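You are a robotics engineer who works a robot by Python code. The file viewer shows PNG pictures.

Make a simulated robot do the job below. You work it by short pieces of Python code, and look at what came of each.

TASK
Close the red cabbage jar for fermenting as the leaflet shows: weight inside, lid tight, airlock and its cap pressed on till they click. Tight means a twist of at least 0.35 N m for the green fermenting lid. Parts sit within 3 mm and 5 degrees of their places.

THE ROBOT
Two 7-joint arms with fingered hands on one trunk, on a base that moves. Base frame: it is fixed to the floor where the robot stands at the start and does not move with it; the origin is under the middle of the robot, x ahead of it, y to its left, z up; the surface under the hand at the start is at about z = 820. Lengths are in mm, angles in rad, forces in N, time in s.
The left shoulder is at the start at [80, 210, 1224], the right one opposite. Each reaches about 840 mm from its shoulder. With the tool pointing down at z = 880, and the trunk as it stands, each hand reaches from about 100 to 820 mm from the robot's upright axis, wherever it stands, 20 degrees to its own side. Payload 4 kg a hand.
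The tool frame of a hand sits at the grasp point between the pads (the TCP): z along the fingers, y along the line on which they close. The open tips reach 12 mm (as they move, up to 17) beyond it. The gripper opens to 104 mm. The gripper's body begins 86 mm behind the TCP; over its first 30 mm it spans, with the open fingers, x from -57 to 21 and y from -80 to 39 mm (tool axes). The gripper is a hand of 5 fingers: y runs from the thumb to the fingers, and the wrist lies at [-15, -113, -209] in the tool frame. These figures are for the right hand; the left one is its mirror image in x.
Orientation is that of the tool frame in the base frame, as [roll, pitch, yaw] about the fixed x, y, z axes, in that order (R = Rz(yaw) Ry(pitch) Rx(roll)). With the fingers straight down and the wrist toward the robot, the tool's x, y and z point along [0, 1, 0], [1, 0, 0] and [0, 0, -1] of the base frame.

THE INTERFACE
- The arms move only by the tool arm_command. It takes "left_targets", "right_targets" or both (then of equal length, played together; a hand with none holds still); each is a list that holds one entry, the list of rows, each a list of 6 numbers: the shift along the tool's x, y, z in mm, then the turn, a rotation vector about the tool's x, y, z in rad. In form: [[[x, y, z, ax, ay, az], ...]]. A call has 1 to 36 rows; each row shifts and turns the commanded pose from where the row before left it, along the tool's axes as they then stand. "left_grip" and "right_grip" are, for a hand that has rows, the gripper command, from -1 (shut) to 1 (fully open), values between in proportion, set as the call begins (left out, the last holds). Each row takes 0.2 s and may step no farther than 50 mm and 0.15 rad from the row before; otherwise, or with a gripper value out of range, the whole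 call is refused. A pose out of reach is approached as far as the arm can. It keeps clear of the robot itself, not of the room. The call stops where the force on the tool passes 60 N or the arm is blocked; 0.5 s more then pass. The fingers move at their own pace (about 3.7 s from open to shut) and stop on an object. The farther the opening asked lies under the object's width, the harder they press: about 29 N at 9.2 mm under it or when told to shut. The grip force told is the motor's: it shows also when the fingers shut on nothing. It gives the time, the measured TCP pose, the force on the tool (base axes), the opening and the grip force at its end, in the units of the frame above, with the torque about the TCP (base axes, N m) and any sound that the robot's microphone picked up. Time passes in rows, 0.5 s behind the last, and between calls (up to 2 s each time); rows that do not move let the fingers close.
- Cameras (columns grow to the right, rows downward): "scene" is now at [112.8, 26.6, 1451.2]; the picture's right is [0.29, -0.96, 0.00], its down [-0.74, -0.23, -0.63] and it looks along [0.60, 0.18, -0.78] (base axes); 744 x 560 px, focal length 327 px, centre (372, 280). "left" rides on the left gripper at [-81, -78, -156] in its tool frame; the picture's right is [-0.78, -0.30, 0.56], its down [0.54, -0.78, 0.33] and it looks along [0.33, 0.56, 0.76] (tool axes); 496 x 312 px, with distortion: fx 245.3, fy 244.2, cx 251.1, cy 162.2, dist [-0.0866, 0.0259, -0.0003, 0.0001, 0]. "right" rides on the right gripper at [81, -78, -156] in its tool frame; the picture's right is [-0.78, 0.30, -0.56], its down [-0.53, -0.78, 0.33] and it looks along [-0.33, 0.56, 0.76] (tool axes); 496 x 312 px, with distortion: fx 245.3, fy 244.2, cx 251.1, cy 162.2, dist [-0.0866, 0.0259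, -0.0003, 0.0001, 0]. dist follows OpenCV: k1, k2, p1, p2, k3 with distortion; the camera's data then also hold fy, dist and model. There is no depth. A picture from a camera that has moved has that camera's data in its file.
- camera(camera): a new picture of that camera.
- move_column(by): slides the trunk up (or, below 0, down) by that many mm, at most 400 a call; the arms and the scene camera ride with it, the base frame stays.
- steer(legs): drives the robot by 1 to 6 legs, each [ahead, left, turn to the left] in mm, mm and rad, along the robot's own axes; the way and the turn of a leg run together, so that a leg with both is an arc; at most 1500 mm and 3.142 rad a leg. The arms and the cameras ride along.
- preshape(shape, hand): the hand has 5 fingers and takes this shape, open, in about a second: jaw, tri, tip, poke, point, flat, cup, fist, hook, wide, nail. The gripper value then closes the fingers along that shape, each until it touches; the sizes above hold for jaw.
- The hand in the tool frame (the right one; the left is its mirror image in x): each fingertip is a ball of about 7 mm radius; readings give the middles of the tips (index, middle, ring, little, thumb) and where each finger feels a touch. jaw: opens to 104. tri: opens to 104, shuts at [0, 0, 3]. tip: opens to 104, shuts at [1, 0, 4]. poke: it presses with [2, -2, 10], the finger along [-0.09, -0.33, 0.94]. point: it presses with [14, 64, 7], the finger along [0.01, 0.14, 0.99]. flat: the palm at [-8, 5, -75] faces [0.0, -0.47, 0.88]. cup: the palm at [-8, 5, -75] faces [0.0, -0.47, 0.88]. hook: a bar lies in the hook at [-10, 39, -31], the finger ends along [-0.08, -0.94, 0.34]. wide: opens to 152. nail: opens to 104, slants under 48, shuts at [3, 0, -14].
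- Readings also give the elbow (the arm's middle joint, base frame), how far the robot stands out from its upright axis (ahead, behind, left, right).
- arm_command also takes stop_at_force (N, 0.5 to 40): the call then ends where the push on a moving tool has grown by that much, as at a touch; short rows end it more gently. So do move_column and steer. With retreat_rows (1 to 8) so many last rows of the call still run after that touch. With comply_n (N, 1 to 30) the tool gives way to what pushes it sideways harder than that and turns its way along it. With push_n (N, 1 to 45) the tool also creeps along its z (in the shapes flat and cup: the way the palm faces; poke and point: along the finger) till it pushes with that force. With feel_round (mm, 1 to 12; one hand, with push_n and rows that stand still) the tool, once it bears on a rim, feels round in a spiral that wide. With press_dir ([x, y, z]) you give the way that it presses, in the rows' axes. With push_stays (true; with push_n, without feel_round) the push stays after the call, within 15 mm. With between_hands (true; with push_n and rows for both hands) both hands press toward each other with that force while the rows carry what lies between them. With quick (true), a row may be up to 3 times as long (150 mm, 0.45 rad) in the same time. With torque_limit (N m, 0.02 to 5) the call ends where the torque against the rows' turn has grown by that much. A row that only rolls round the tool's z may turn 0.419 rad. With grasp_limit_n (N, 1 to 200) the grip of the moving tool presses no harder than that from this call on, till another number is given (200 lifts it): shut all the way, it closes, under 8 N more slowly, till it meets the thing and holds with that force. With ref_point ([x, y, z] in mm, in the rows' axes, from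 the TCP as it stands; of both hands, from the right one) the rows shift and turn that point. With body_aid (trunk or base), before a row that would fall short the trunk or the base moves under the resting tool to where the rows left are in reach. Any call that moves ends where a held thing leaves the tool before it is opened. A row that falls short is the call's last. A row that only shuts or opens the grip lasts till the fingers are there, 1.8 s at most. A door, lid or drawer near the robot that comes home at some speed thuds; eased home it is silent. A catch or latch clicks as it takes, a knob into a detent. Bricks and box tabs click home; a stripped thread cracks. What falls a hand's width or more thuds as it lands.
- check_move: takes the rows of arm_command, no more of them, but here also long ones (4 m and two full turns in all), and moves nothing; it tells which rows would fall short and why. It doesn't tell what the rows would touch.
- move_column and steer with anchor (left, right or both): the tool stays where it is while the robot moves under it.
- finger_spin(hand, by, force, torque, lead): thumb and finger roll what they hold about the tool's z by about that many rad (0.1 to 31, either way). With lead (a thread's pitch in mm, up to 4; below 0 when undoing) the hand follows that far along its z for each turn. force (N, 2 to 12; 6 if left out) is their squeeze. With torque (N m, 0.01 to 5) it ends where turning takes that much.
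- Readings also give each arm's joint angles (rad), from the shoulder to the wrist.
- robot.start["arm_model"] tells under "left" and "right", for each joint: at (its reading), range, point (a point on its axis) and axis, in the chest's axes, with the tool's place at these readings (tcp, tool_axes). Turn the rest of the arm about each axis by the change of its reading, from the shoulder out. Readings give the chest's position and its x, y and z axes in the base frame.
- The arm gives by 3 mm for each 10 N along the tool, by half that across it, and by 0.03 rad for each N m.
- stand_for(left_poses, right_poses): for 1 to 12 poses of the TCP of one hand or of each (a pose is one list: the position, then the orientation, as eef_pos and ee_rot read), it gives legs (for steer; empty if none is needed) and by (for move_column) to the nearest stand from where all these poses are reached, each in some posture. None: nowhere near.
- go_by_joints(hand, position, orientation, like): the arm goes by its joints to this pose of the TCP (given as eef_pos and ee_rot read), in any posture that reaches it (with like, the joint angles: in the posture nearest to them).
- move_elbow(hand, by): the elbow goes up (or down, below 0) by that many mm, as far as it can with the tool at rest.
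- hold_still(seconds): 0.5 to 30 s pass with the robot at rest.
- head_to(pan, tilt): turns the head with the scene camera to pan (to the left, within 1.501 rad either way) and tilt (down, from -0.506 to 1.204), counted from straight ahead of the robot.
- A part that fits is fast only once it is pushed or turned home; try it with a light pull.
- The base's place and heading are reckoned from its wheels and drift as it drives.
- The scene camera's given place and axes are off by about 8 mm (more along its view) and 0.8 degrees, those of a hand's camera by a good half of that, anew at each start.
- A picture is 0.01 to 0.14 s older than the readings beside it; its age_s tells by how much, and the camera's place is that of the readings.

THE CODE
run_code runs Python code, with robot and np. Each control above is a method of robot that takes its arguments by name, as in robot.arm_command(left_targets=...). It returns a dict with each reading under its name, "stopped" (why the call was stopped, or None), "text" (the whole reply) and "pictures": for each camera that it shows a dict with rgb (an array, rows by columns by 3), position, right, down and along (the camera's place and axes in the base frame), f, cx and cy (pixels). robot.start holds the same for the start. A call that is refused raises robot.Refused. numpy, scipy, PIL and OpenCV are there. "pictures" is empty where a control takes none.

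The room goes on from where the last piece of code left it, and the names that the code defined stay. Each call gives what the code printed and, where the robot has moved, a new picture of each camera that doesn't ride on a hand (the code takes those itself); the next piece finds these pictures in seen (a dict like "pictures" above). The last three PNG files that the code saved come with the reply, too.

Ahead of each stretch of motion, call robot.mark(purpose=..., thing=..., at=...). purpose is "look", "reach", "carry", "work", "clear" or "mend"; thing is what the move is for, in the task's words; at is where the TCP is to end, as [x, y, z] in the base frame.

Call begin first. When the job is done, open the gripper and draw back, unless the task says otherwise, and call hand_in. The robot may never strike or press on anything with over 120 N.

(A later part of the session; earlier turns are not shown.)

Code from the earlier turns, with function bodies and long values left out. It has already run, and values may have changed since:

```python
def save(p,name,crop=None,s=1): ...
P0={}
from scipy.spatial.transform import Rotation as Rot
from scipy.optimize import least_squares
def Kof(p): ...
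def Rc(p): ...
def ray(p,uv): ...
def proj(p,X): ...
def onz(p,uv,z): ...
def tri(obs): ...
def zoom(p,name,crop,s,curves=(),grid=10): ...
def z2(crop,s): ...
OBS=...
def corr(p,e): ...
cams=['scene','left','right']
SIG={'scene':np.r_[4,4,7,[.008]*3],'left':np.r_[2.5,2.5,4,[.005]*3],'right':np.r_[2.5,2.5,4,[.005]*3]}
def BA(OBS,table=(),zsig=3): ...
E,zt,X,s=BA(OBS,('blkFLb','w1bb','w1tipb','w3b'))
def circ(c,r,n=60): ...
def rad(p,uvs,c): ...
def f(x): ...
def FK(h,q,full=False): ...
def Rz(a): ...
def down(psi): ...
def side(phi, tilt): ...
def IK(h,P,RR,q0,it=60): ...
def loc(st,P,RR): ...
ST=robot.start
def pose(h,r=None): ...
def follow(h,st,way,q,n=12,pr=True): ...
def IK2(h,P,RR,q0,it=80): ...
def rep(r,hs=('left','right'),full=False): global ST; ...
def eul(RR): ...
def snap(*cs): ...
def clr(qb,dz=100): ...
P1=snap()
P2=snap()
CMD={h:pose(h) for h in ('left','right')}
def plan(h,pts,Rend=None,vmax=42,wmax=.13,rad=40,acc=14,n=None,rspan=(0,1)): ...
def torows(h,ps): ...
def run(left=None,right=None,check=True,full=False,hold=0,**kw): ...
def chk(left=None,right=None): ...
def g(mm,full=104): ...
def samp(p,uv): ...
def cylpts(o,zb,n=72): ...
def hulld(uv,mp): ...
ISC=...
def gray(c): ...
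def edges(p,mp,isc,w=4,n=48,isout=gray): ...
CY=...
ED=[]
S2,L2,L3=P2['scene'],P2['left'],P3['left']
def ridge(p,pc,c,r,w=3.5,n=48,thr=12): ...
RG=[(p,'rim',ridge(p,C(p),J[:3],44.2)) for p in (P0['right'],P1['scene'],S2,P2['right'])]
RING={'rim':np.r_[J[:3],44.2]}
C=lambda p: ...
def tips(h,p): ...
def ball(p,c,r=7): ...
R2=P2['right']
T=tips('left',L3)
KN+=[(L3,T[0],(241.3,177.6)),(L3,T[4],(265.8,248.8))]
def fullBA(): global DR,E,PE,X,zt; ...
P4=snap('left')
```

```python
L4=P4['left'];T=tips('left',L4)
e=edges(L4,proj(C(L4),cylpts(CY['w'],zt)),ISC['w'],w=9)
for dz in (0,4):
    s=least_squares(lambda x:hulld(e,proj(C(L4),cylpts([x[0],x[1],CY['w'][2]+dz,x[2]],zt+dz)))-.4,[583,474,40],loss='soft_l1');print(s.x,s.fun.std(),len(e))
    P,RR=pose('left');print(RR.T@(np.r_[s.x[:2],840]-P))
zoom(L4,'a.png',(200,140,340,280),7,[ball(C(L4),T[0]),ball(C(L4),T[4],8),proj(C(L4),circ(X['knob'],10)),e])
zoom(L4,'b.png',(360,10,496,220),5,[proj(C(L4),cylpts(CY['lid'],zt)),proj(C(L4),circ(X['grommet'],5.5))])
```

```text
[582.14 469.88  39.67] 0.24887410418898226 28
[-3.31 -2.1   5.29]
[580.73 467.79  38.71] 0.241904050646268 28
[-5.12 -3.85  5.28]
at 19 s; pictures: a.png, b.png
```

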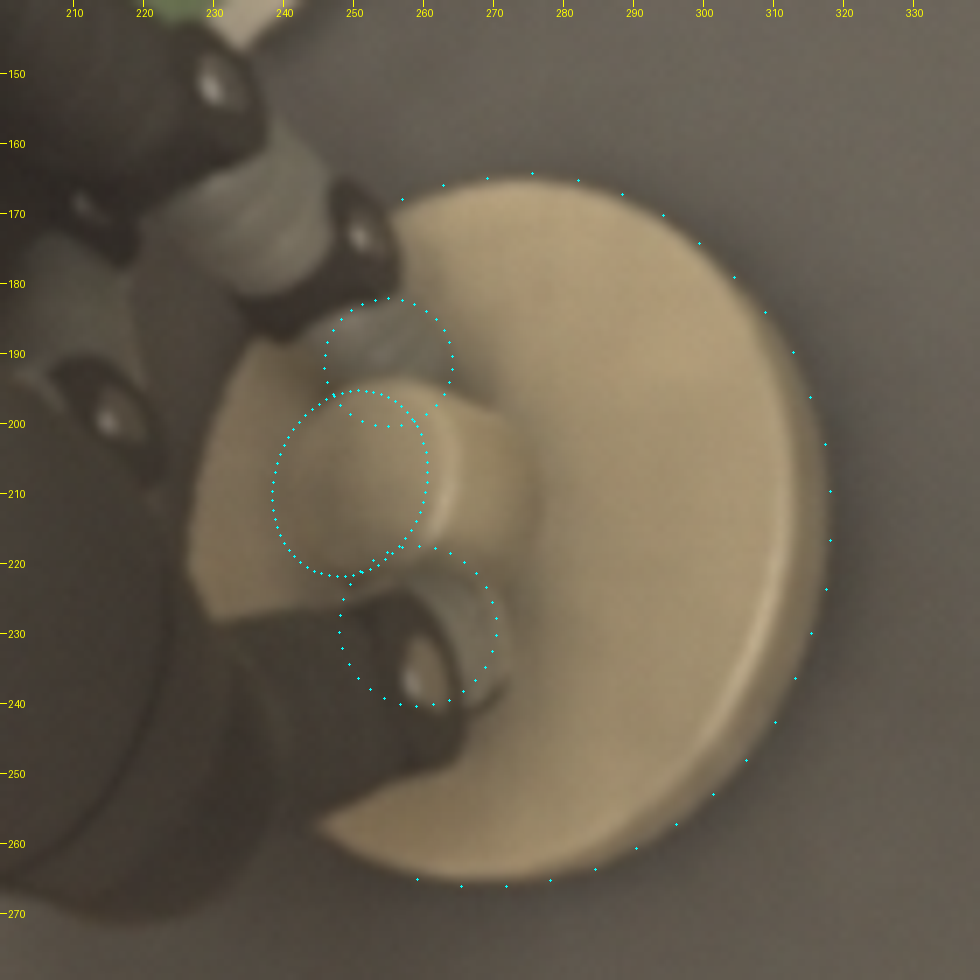

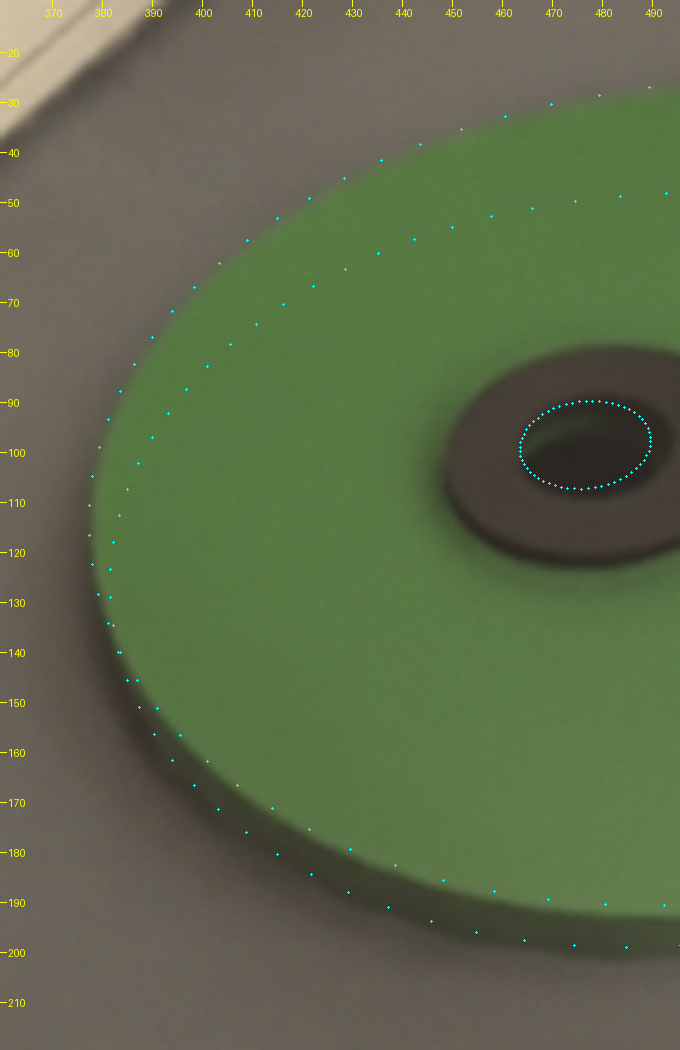

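```python
ED.append((L4,'lid',edges(L4,proj(C(L4),cylpts(CY['lid'],zt)),ISC['lid'],w=7)))
OBS['grommet'].append((L4,z2((360,10),5)(596,447)))
import inspect
WOFF=np.array([-4.3,-3,0])
Rj=down(-50)
tg=np.r_[RING['rim'][:2],1048]-Rj@WOFF
pl=plan('left',[[583.6,473.5,930],[600,200,1085],[tg[0],tg[1],1085],tg],Rj,vmax=40,rad=70,acc=9,rspan=(.08,.9))
chk(pl);print(len(pl))
robot.mark(purpose='carry',thing='weight',at=[tg[0],tg[1],985])
run(pl,full=True,hold=2)
P5=snap()
save(P5['left'],'a.png',None,2);save(P5['right'],'b.png',None,2)
```

```text
every row is in reach
left fingertips at the last pose, as now bent (base frame): [[657.0, -165.0, 1041.0], [661.0, -143.0, 1099.0], [671.0, -130.0, 1106.0], [679.0, -122.0, 1112.0], [644.0, -138.0, 1042.0]]
24
t: 24.5
left_eef_pos: [655.3, -151.7, 1046.3]
left_ee_rot: [3.141, 0.002, 0.699]
left_ft_force: [0.4, 0.0, -1.4]
left_mean force: [0.15, -0.1, -1.69]
left_torque: [0.01, 0.03, 0.03]
left_opening: 14.4
left_finger_force: 15.7
left_shape: tip
left_fingertips: [[-6.3, 11.4, 4.2], [9.1, -2.2, -58.2], [25.5, -5.1, -66.2], [36.3, -5.7, -69.7], [-6.3, -18.3, 3.1]]
left_touch: [[-5.8, 8.3, 3.8], -, -, -, [-5.6, -13.5, 4.3]]
left_joint angles: [-0.077, 0.977, -1.021, 1.384, 0.661, -1.276, 0.286]
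left_elbow: [497.4, 212.2, 1149.5]
right_eef_pos: [595.8, -278.5, 1039.9]
right_ee_rot: [-0.031, -1.57, -1.972]
right_ft_force: [0.3, 0.1, -0.7]
right_mean force: [0.27, 0.13, 0.02]
right_torque: [-0.01, -0.02, 0.03]
right_opening: 103.4
right_finger_force: 0.0
right_shape: jaw
right_fingertips: [[5.7, 57.6, 2.8], [-10.5, 58.0, 3.9], [-27.9, 59.1, 0.1], [-42.5, 57.0, -19.5], [0.0, -59.0, 2.4]]
right_joint angles: [1.012, -0.068, -0.065, 1.573, 1.576, -1.442, -0.07]
right_elbow: [229.3, -178.0, 1024.5]
left joints allow a turn about the tool's z of: [1.571, -2.269]
trunk travel left (down, up): [-698.0, 142.0]
robot x, y, heading: [176.7, -0.7, 0.003]
stands out: [547.0, 270.0, 278.0, 471.0]
chest position: [174.5, -1.3, 1322.8]
chest axes: [[1.0, 0.0008, -0.0023], [-0.0008, 1.0, 0.0009], [0.0023, -0.0009, 1.0]]
head pan, tilt: [0.297, 0.885]
  err left [-2.54 -0.63 -1.7 ] [-0.1   0.07  0.05]
at 24 s; pictures: scene, a.png, b.png
```

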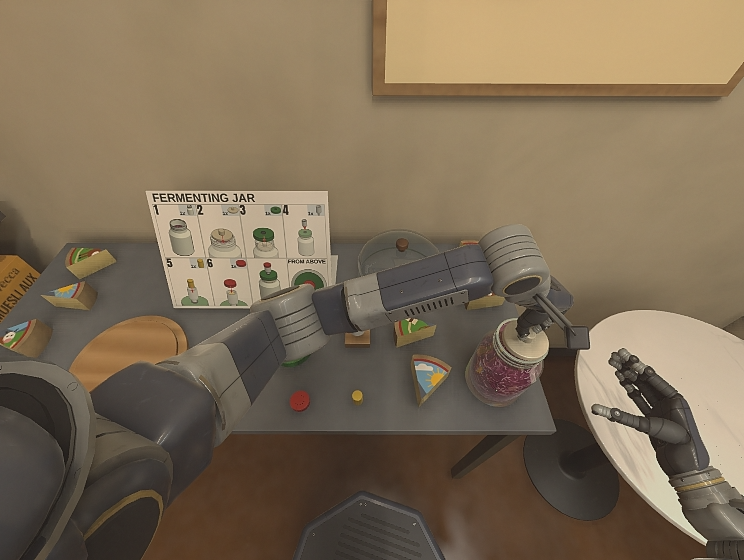

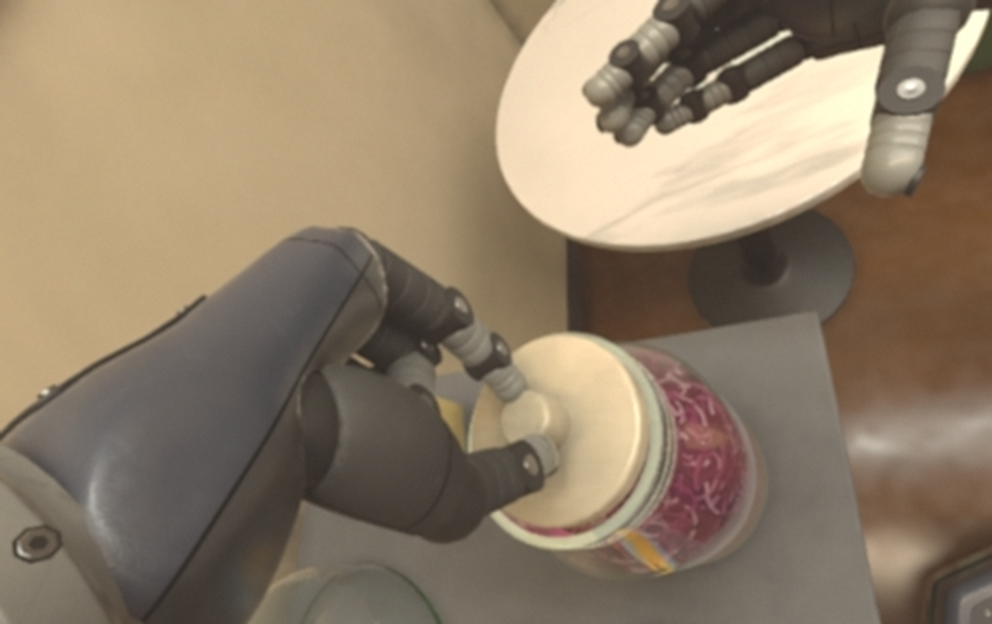

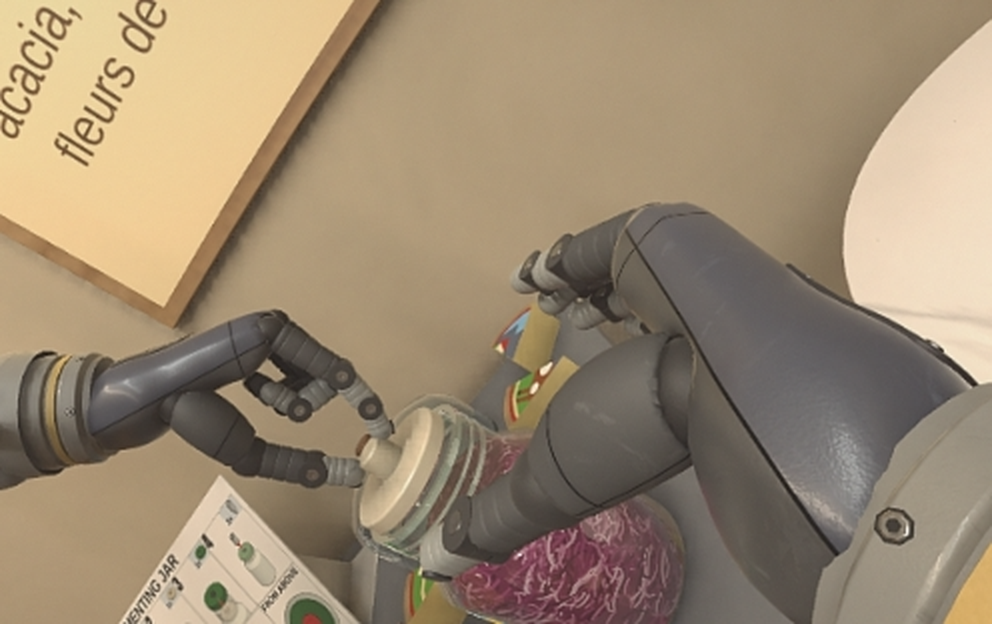

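```python
L5,R5,S5=P5['left'],P5['right'],P5['scene']
P,RR=pose('left');wc=P+RR@[-6.3,-3.2,14]
print(wc)
zoom(L5,'a.png',(220,150,360,290),7,[proj(C(L5),circ(wc,39.3)),proj(C(L5),circ(RING['rim'][:3],44))])
zoom(R5,'b.png',(160,185,260,285),10,[proj(C(R5),circ(wc,39.3)),proj(C(R5),circ(RING['rim'][:3],44))])
T=tips('right',L5);zoom(L5,'c.png',(280,10,480,110),5,[ball(C(L5),t,r) for t,r in zip(T,(7,7,7,7,8))]);print(proj(C(L5),T))
```

```text
[ 648.4  -153.33 1032.31]
[[301.94  43.07]
 [308.04  56.14]
 [316.29  64.44]
 [334.06  58.41]
 [448.96  83.04]]
at 24 s; pictures: a.png, b.png, c.png
```

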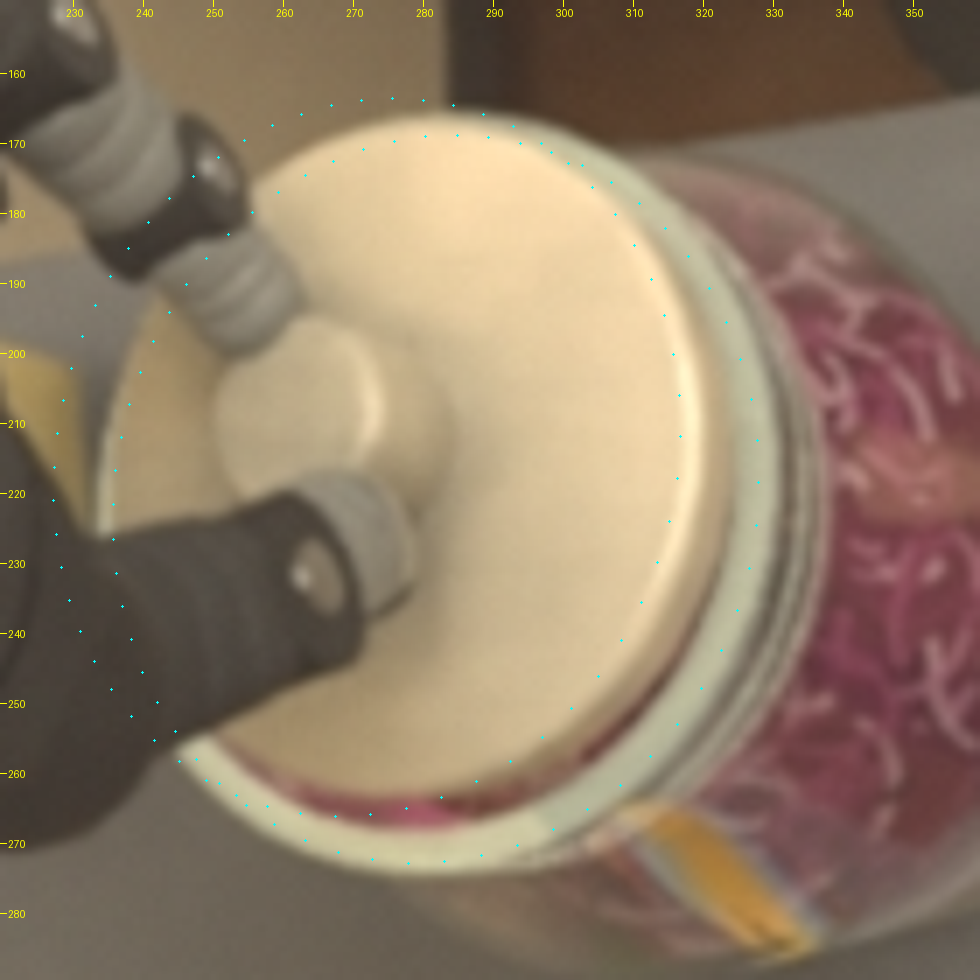

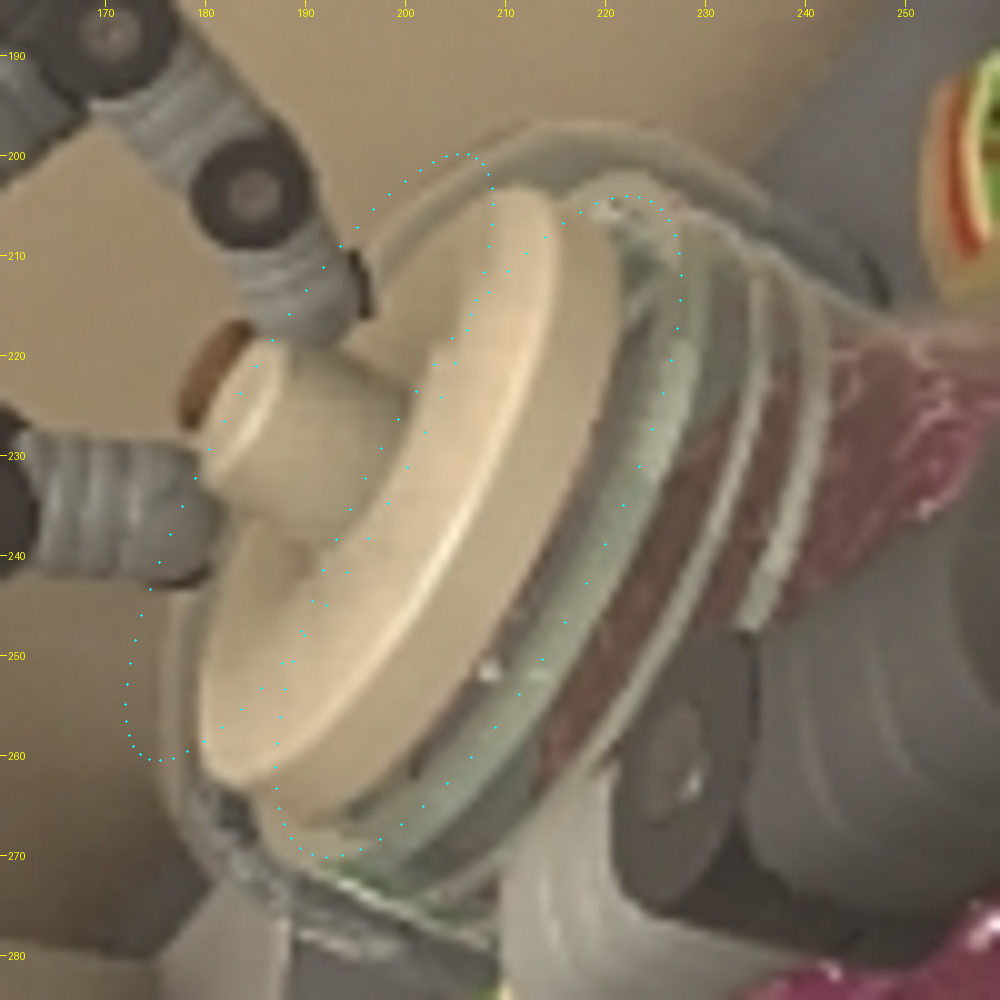

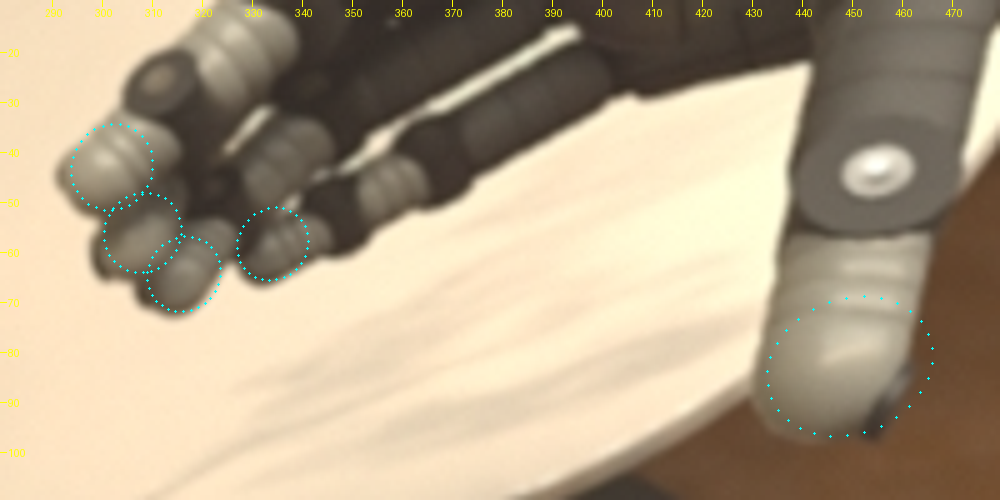

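```python
a5=z2((220,150),7);b5=z2((160,185),10)
RG.append((L5,'rim',np.array([a5(*a) for a in [(200,755),(300,825),(420,851),(520,838),(620,770),(700,660),(750,530),(758,420),(735,320),(680,225)]])))
KN+=[(L5,T[0],(299.6,44)),(L5,T[4],(446.3,83.7)),(L5,T[2],(315.5,65))]
fullBA()
def ring3(c,tl,r,dz=0,n=120):
    Rm=Rot.from_rotvec([tl[0],tl[1],0]).as_matrix();return np.asarray(c)+circ([0,0,dz],r,n)@Rm.T
tL=np.array([a5(*a) for a in [(255,183),(330,143),(430,124),(520,137),(600,185),(665,270),(700,370),(698,470),(665,570),(600,675),(510,755),(400,796),(300,785),(215,738),(113,525),(120,410),(150,305)]])
bL=np.array([a5(*a) for a in [(730,440),(715,560),(660,675),(580,750)]])
tR=np.array([b5(*a) for a in [(510,188),(550,205),(558,280),(530,400),(470,540),(390,660),(310,745),(245,782),(205,755),(200,680),(212,590),(390,290),(450,225)]])
bR=np.array([b5(*a) for a in [(620,280),(607,380),(560,510),(490,645),(420,740),(350,805),(310,820)]])
cl,cr=C(L5),C(R5)
def f(x):
    c,tl,r,th,kh=x[:3],x[3:5],x[5],x[6],x[7];k=ring3(c,tl,0,kh)[0]
    return np.r_[hulld(tL,proj(cl,ring3(c,tl,r))),hulld(bL,proj(cl,ring3(c,tl,r,-th))),hulld(tR,proj(cr,ring3(c,tl,r))),hulld(bR,proj(cr,ring3(c,tl,r,-th))),proj(cl,k)[0]-a5(297,410),proj(cr,k)[0]-b5(240,412)]
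s=least_squares(f,[650,-152,1022,0,0,39,9,17],x_scale='jac');W5=s.x;print(s.x,np.degrees(s.x[3:5]),s.fun.std())
rR=np.array([b5(*a) for a in [(625,185),(680,235),(683,350),(630,510),(550,660),(462,775),(335,845)]])
s=least_squares(lambda x:np.r_[hulld(RG[-1][2],proj(cl,circ(x,44.05,120))),hulld(rR,proj(cr,circ(x,44.05,120)))],RING['rim'][:3]);print('rim',s.x,s.fun.std())
print(RR.T@(W5[:3]-P))
```

```text
scene [-1.74 -3.29 14.65] [-0.37  0.33  0.01] +- [1.34 1.34 0.65] [0.11 0.1  0.06]
left [1.47 0.68 6.43] [-0.02 -0.16  0.05] +- [0.57 0.58 0.63] [0.09 0.09 0.07]
right [-1.15  6.46  0.9 ] [-0.29  0.26 -0.12] +- [0.82 0.76 0.79] [0.12 0.11 0.09]
zt 820.4547382545105 1.0819787789501971 drift [ 0.71 -1.06  0.08] cost 110.55822333663181 1672
knob [582.61 473.11 844.96] [0.56 0.64 1.26]
grommet [595.28 320.75 842.53] [0.52 0.42 0.97]
airtop [669.18 176.31 900.78] [0.77 0.45 1.2 ]
tube [669.2  176.36 893.76] [0.77 0.45 1.22]
blkFL [631.54 196.21 838.43] [0.9  0.56 1.54]
w [582.62 473.12 828.44  39.87] [0.55 0.63 1.26 0.28]
lid [595.3  320.79 839.02  50.82] [0.52 0.41 0.95 0.23]
cap [480.34 245.94 829.83  20.8 ] [0.47 0.43 1.26 0.21]
fl [519.75 127.12 850.11  10.75] [0.53 0.4  1.2  0.2 ]
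rim [ 652.13 -152.27 1008.54   44.07] [0.49 0.4  0.55 0.17]
[ 647.89 -154.3  1023.32    0.01   -0.     38.41    9.23   17.6 ] [ 0.81 -0.05] 0.5530119426268956
rim [ 652.25 -152.68 1008.07] 0.599423538074291
[-7.3  -2.79 23.  ]
at 24 s; pictures: none, as the robot has not moved
```

```python
P,RR=CMD['left'];d=np.array([4.3,1.8,0])
pl=[(P+d*.5,RR),(P+d+[0,0,-1],RR)]+[(P+d+[0,0,-z],RR) for z in np.r_[3,np.arange(7,62,4.5)]]
run(pl,stop_at_force=3,full=True)
P6=snap()
zoom(P6['left'],'a.png',(190,120,380,300),5);zoom(P6['right'],'b.png',(140,160,290,300),7)
```

```text
t: 27.7
left_eef_pos: [661.4, -148.8, 1004.6]
left_ee_rot: [3.141, 0.002, 0.699]
left_ft_force: [-0.8, 0.6, 0.6]
left_torque: [0.0, 0.01, -0.03]
left_opening: 14.4
left_finger_force: 15.4
left_shape: tip
left_fingertips: [[-5.6, 11.7, 4.4], [9.1, -2.2, -58.2], [25.5, -5.1, -66.2], [36.3, -5.7, -69.7], [-5.5, -17.5, 3.3]]
left_touch: [[-6.0, 8.4, 4.5], -, -, -, [-4.3, -12.4, 4.0]]
left_joint angles: [-0.066, 0.901, -1.042, 1.33, 0.62, -1.178, 0.246]
left_elbow: [480.5, 211.4, 1128.1]
right_eef_pos: [595.8, -278.3, 1039.8]
right_ee_rot: [-0.031, -1.57, -1.972]
right_ft_force: [0.4, 0.2, 0.2]
right_torque: [0.0, 0.0, 0.0]
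right_opening: 103.4
right_finger_force: 0.1
right_shape: jaw
right_fingertips: [[5.7, 57.6, 2.8], [-10.5, 58.0, 3.9], [-27.9, 59.1, 0.1], [-42.5, 57.0, -19.5], [0.0, -59.0, 2.4]]
right_joint angles: [1.012, -0.066, -0.065, 1.573, 1.576, -1.442, -0.07]
right_elbow: [229.3, -178.0, 1024.5]
left joints allow a turn about the tool's z of: [1.571, -2.094]
trunk travel left (down, up): [-698.0, 142.0]
robot x, y, heading: [176.7, -0.7, 0.003]
stands out: [552.0, 270.0, 278.0, 471.0]
chest position: [174.3, -1.1, 1322.8]
chest axes: [[1.0, 0.0008, -0.0021], [-0.0008, 1.0, 0.0007], [0.0021, -0.0007, 1.0]]
head pan, tilt: [0.297, 0.885]
stopped in row 13 (left hand): the force on the tool changed by as much as was asked; the commanded pose now lies on the row's line, as far along as the tool got
  err left [ 1.8  1.1 19.3] [-0.  0. -0.]
at 28 s; pictures: scene, a.png, b.png
```

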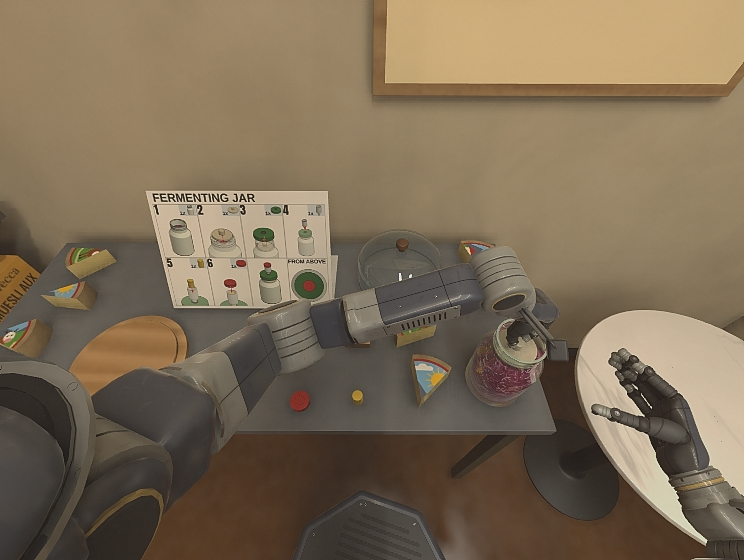

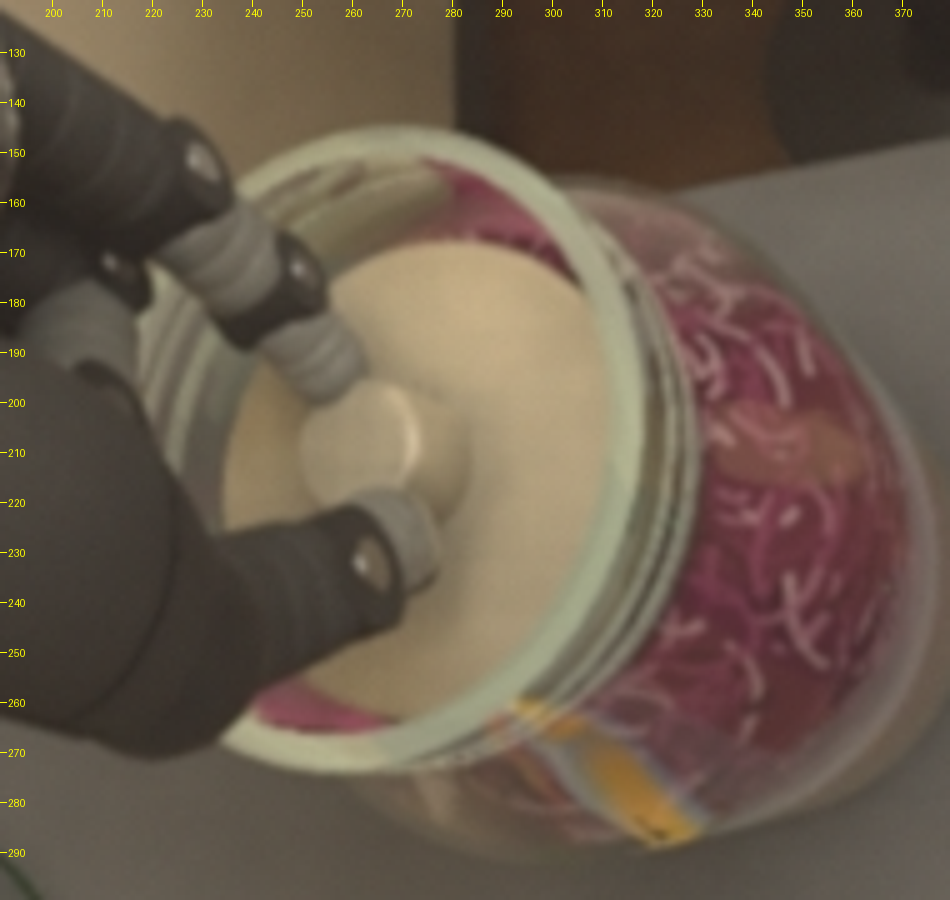

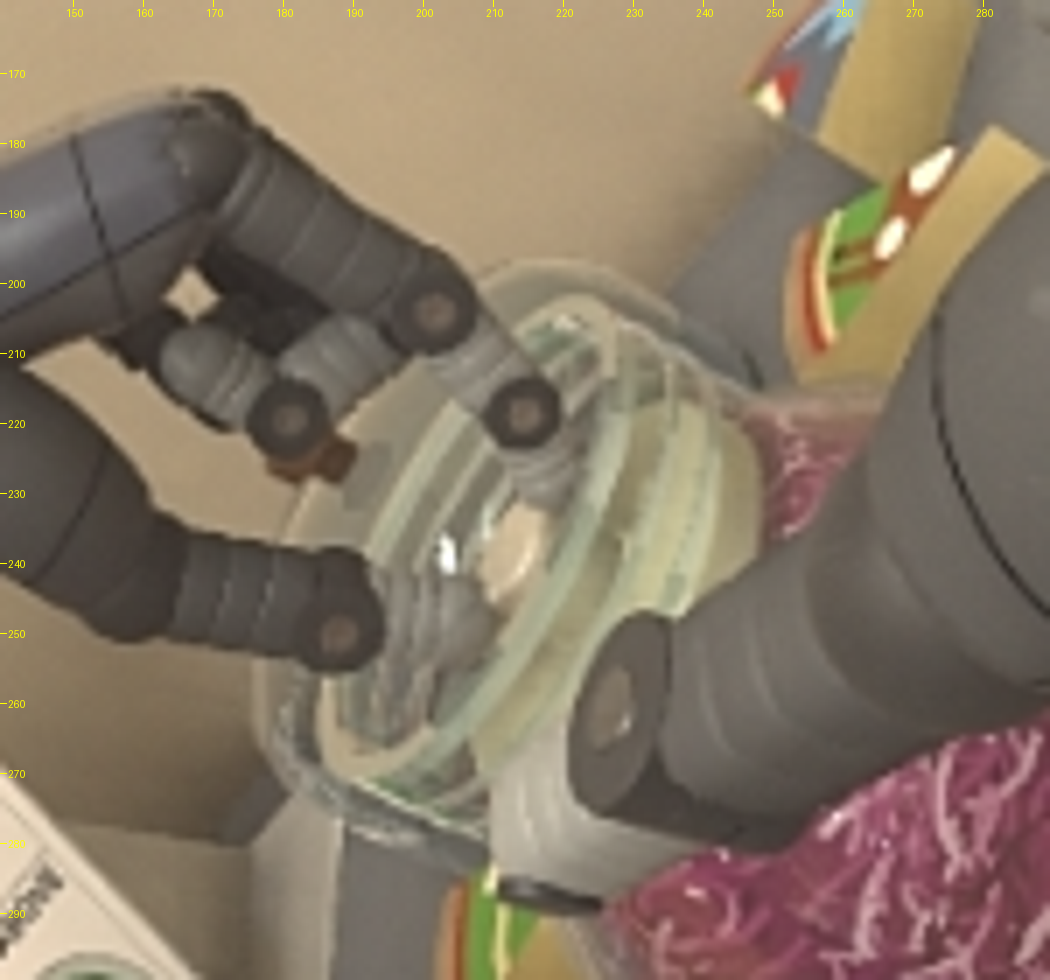

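```python
L6,R6=P6['left'],P6['right'];a6=z2((190,120),5);b6=z2((140,160),7)
print('knob',tri([(C(L6),a6(357,442)),(C(R6),b6(512,547))]))
rL=np.array([a6(*a) for a in [(245,190),(320,147),(400,139),(480,155),(560,215),(610,305),(627,420),(602,540),(540,650),(460,722),(350,752),(280,742)]])
rR6=np.array([b6(*a) for a in [(572,303),(612,345),(615,410),(580,520),(522,630),(455,718),(370,765),(330,720),(345,630),(430,440)]])
s=least_squares(lambda x:np.r_[hulld(rL,proj(C(L6),circ(x,44.05,120))),hulld(rR6,proj(C(R6),circ(x,44.05,120)))],RING['rim'][:3]);print('rim',s.x,s.fun.std())
```

```text
knob (array([ 652.88, -152.61,  999.92]), [0.5, 0.5])
rim [ 652.69 -153.84 1009.26] 0.48441927123537565
at 28 s; pictures: none, as the robot has not moved
```

```python
P,RR=CMD['left']
robot.mark(purpose='clear',thing='weight',at=(P+[0,0,60]).tolist())
run([],left_grip=g(31),hold=1)
print(ST.get('left_touch'),ST['left_fingertips'])
assert ST['left_opening']>26
Rl=down(20);LOFF=np.array([4.5,0,0])
tg=np.r_[CY['lid'][:2],885]-Rl@LOFF
P,RR=CMD['left']
robot.mark(purpose='reach',thing='green fermenting lid',at=[tg[0],tg[1],835])
pl=plan('left',[P+[0,0,75],[tg[0],tg[1]-40,1010],tg],Rl,rad=45,acc=10,rspan=(.1,.95))
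run(pl)
rep(robot.preshape(shape='wide',hand='left'),('left',));print(ST['left_fingertips'])
P7=snap()
save(P7['left'],'a.png',None,2)
JC=np.array([652.3,-152.7])
zoom(P7['right'],'b.png',(165,180,365,312),6,[proj(C(P7['right']),circ(np.r_[JC,z],61.5)) for z in (826,945)])
zoom(P7['scene'],'c.png',(455,305,565,415),9,[proj(C(P7['scene']),circ(np.r_[JC,z],61.5)) for z in (826,945)])
```

```text
t 29.2 stopped None {'left_mean force': [-0.03, -0.09, -0.09], 'right_mean force': [-0.16, 0.2, -0.09], "left joints allow a turn about the tool's z of": [1.571, -2.094]}
  left [661.4, -148.9, 1004.6] [3.141, 0.002, 0.699] F [-0.6, 0.2, 0.8] T [0.01, 0.0, -0.01] open 29.1 0.0 q [-0.066, 0.901, -1.042, 1.33, 0.618, -1.178, 0.246]
  err left [ 0.  -0.1  0. ] [ 0. -0. -0.]
None [[-1.4, 23.6, 4.4], [8.7, -4.0, -48.7], [24.8, -7.7, -55.9], [36.3, -8.2, -64.0], [0.1, -22.8, 3.2]]
t 33.8 stopped None {"left joints allow a turn about the tool's z of": [3.665, -0.698]}
  left [597.1, 316.0, 884.7] [-3.141, -0.006, 1.917] F [0.3, 0.5, -0.2] T [0.01, -0.01, -0.02] open 28.9 0.1 q [1.471, -0.182, -1.004, 1.815, -0.054, -1.077, -0.173]
  err left [ 0.27 -0.56 -0.3 ] [ 0.31  0.15 -0.16]
t 34.7 stopped None {}
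  left [597.8, 314.2, 883.5] [3.141, -0.004, 1.916] F [0.2, -0.1, -0.6] T [0.0, 0.02, -0.03] open 148.0 0.0 q [1.47, -0.183, -1.005, 1.817, -0.056, -1.077, -0.171]
[[-5.9, 80.9, -12.8], [11.0, 81.0, -12.1], [27.7, 79.7, -14.4], [45.7, 70.0, -30.1], [1.6, -82.3, -12.7]]
at 35 s; pictures: scene, a.png, b.png, c.png
```

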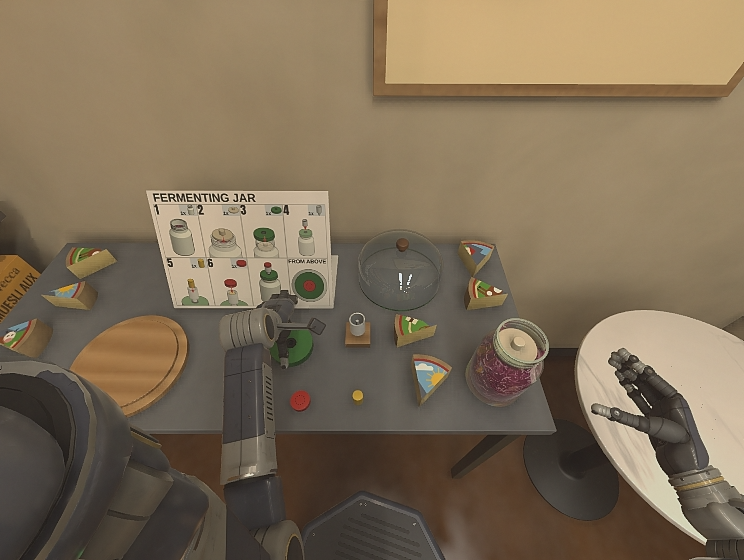

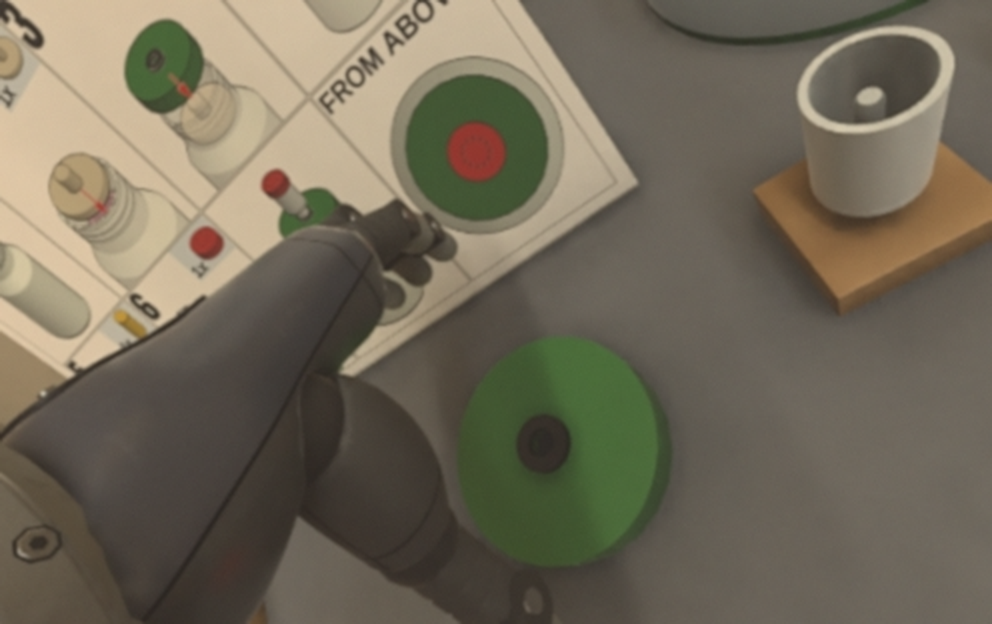

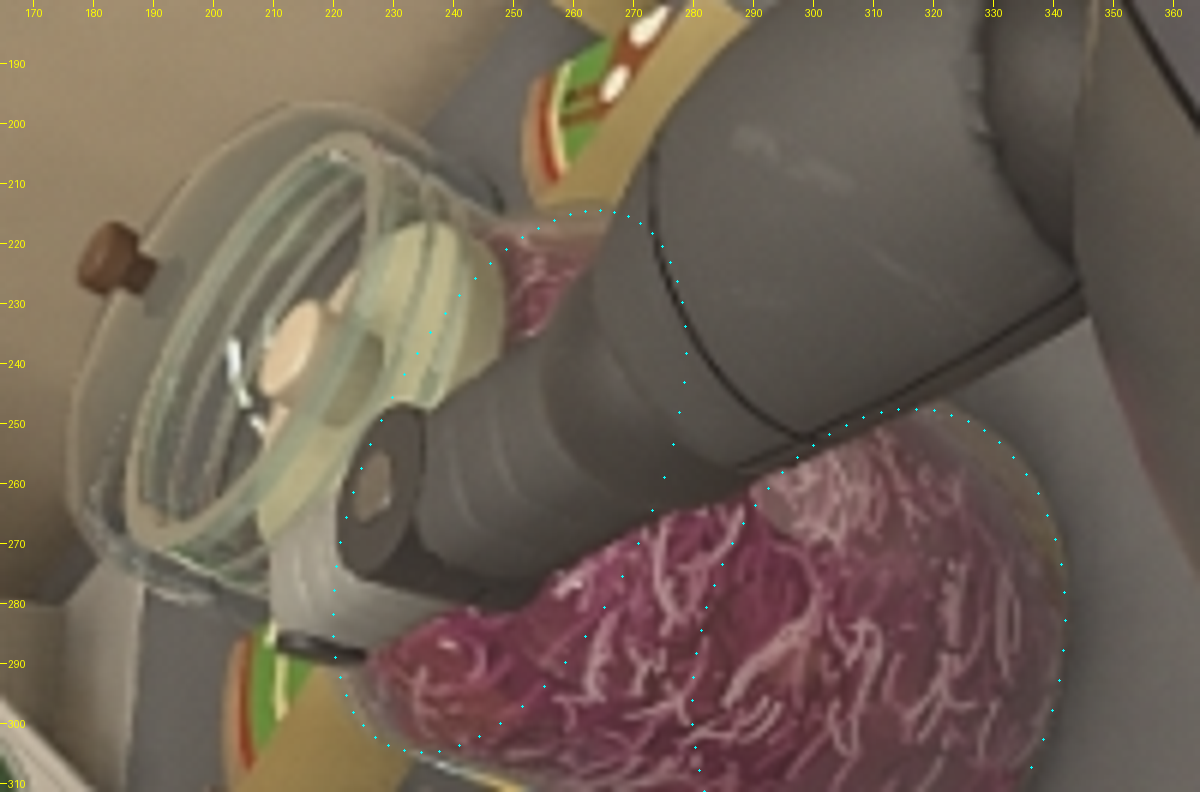

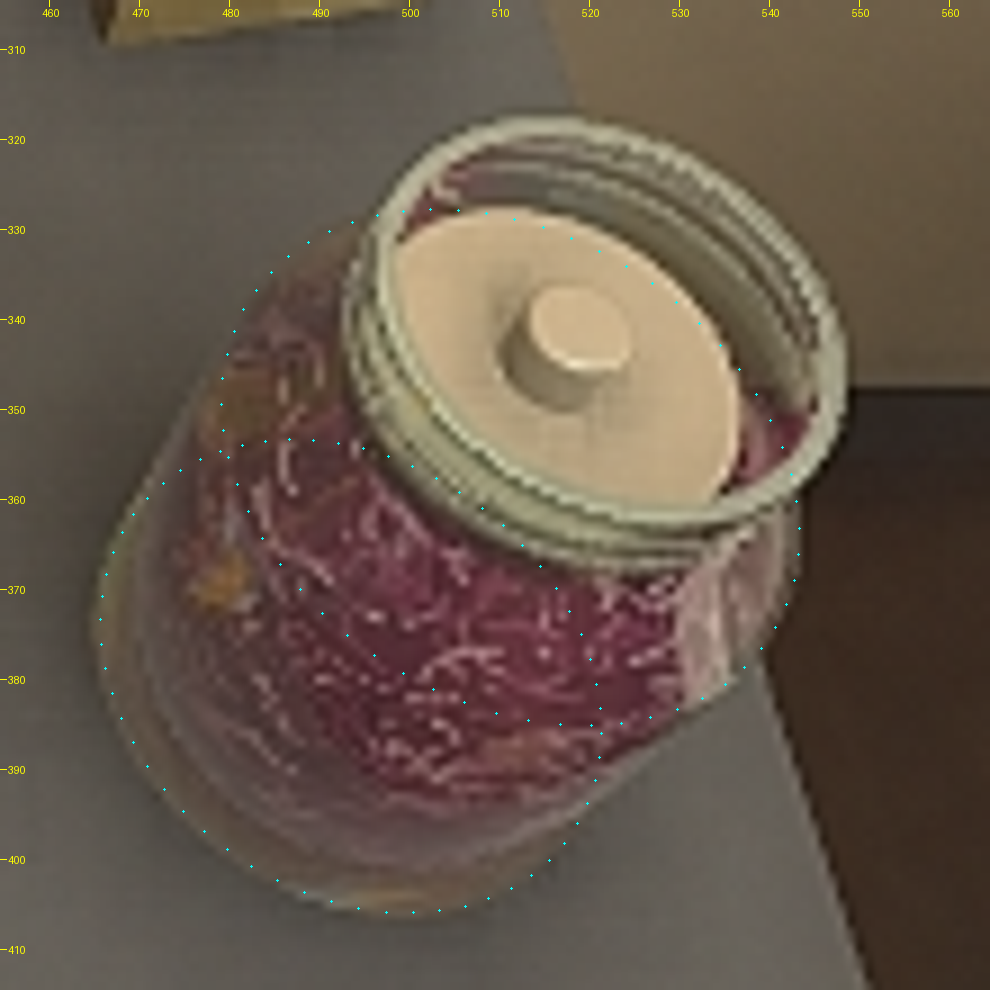

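```python
L7=P7['left']
e=edges(L7,proj(C(L7),cylpts(CY['lid'],zt)),ISC['lid'],w=7,isout=lambda c:c[1]<c[0]*1.02 and c[0]<c[2]*1.35);print(len(e))
zoom(L7,'a.png',(220,155,350,295),7,[e,proj(C(L7),circ(X['grommet'],5.5)),proj(C(L7),circ(CY['lid'][:3],50,200))])
zoom(L7,'b.png',(366,0,496,165),7,[proj(C(L7),circ(X['airtop'],18)),proj(C(L7),circ(X['tube'],3.5,20))])
print('knob',tri([(C(P7['scene']),z2((455,305),9)(580,328)),(C(P7['right']),z2((165,180),6)(292,348))]))
zoom(P1['right'],'c.png',(160,230,240,312),10)
```

```text
48
knob (array([ 654.65, -150.67,  998.35]), [1.0, 1.0])
at 35 s; pictures: a.png, b.png, c.png
```

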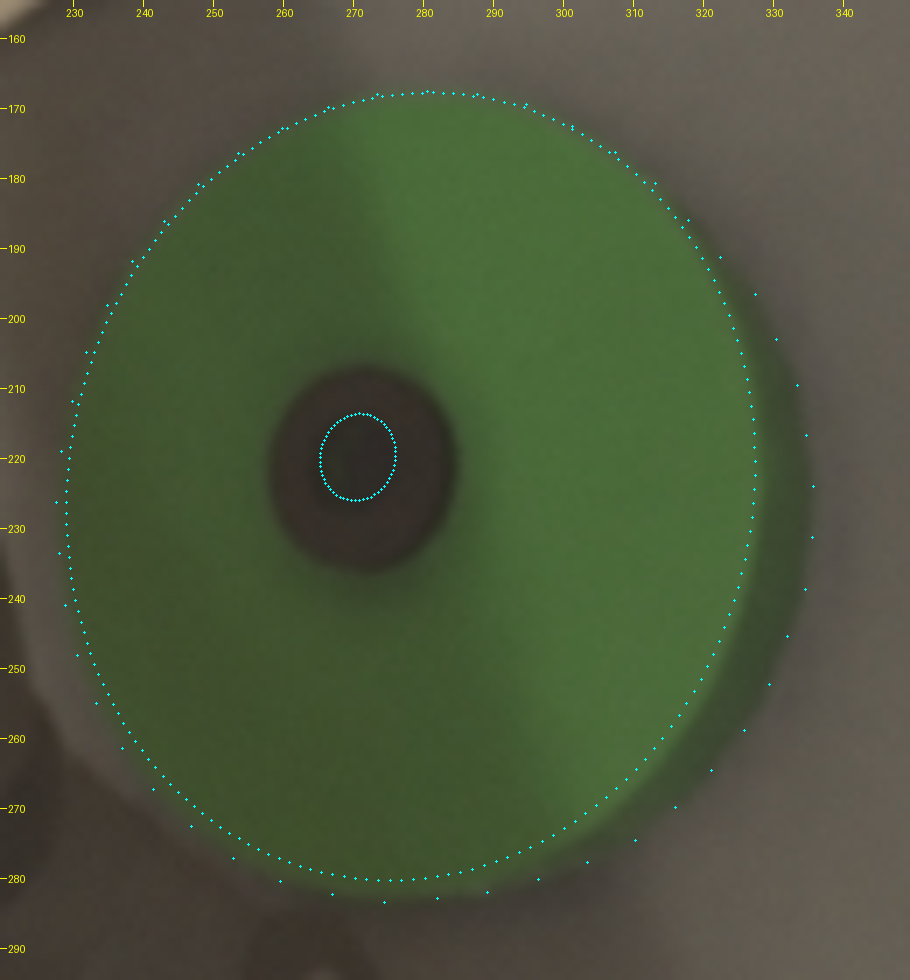

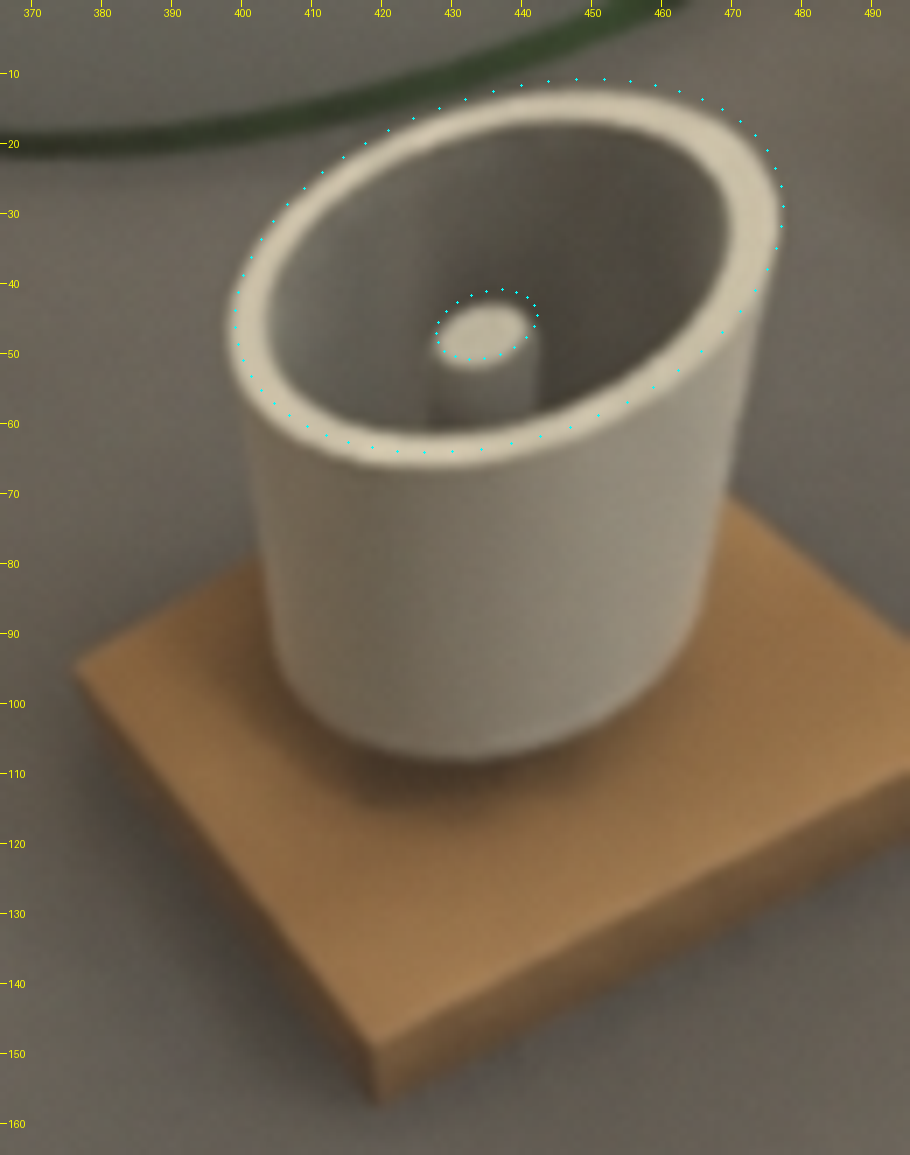

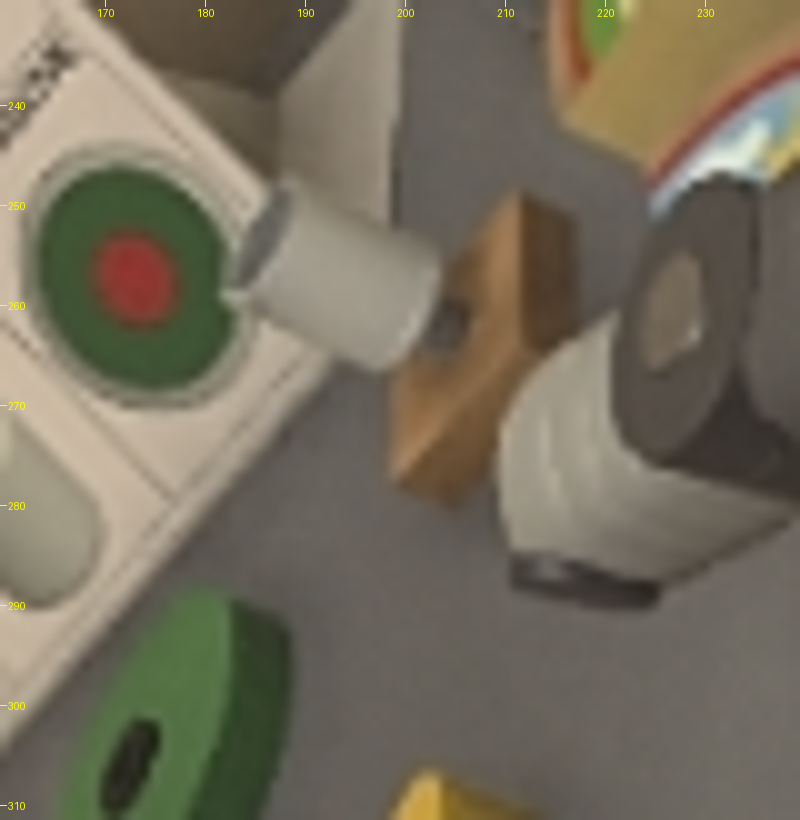

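```python
S7,R7=P7['scene'],P7['right']
rs=ridge(S7,C(S7),RING['rim'][:3],44.1)
b7=z2((165,180),6)
rr=np.array([b7(*a) for a in [(345,142),(378,170),(379,240),(348,338),(300,428),(248,495),(172,537),(138,495),(150,412),(199,300),(255,216),(304,163)]])
s=least_squares(lambda x:np.r_[hulld(rs,proj(C(S7),circ(x,44.05,120))),2*hulld(rr,proj(C(R7),circ(x,44.05,120)))],RING['rim'][:3],loss='soft_l1');print('rim',s.x,s.fun.std(),len(rs))
ED.append((L7,'lid',e));a7=z2((366,0),7)
OBS['tube'].append((L7,a7(484,335)));OBS['blkFL'].append((L7,a7(375,1046)));OBS['blkFLb'].append((L7,a7(379,1109)))
OBS['leaf'].append((L7,z2((0,0),2)(639,183.5)));OBS['reddot'].append((L7,z2((0,0),2)(476.5,151.5)))
RING['air']=np.r_[X['airtop'],16.5]
for p in (L7,S2,L2,P0['right'],P0['scene'],P0['left']):
    r_=ridge(p,C(p),X['airtop'],16.5,w=6 if p is L7 else 2.5,n=32 if p is L7 else 16,thr=8);print(len(r_))
    if len(r_)>5: RG.append((p,'air',r_))
fullBA()
```

```text
rim [ 652.99 -152.46 1008.6 ] 0.6360257009847734 32
32
14
16
16
14
14
scene [-1.97 -3.7  14.66] [-0.41  0.35  0.02] +- [1.33 1.33 0.65] [0.11 0.1  0.06]
left [1.53 0.55 6.37] [-0.01 -0.14  0.07] +- [0.53 0.55 0.6 ] [0.08 0.09 0.07]
right [-1.    6.25  0.78] [-0.33  0.24 -0.12] +- [0.83 0.75 0.78] [0.11 0.11 0.09]
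zt 820.6917276421673 0.9484073508783992 drift [ 0.71 -0.96  0.09] cost 120.97771241341147 1842
knob [582.46 472.99 845.13] [0.54 0.58 1.17]
grommet [595.02 320.68 842.77] [0.48 0.4  0.88]
airtop [668.84 176.3  901.05] [0.71 0.43 1.12]
tube [668.85 176.33 893.93] [0.7  0.4  0.98]
blkFL [631.32 196.2  838.71] [0.73 0.42 1.4 ]
w [582.47 472.99 828.59  39.87] [0.53 0.57 1.17 0.26]
lid [595.03 320.71 839.27  50.8 ] [0.47 0.4  0.83 0.18]
cap [480.13 245.95 830.14  20.79] [0.46 0.42 1.19 0.2 ]
fl [519.49 127.19 850.42  10.75] [0.49 0.39 1.13 0.19]
rim [ 652.1  -152.23 1008.5    44.07] [0.49 0.39 0.55 0.17]
air [669.   176.41 900.5   16.79] [0.7  0.4  0.95 0.12]
at 35 s; pictures: none, as the robot has not moved
```

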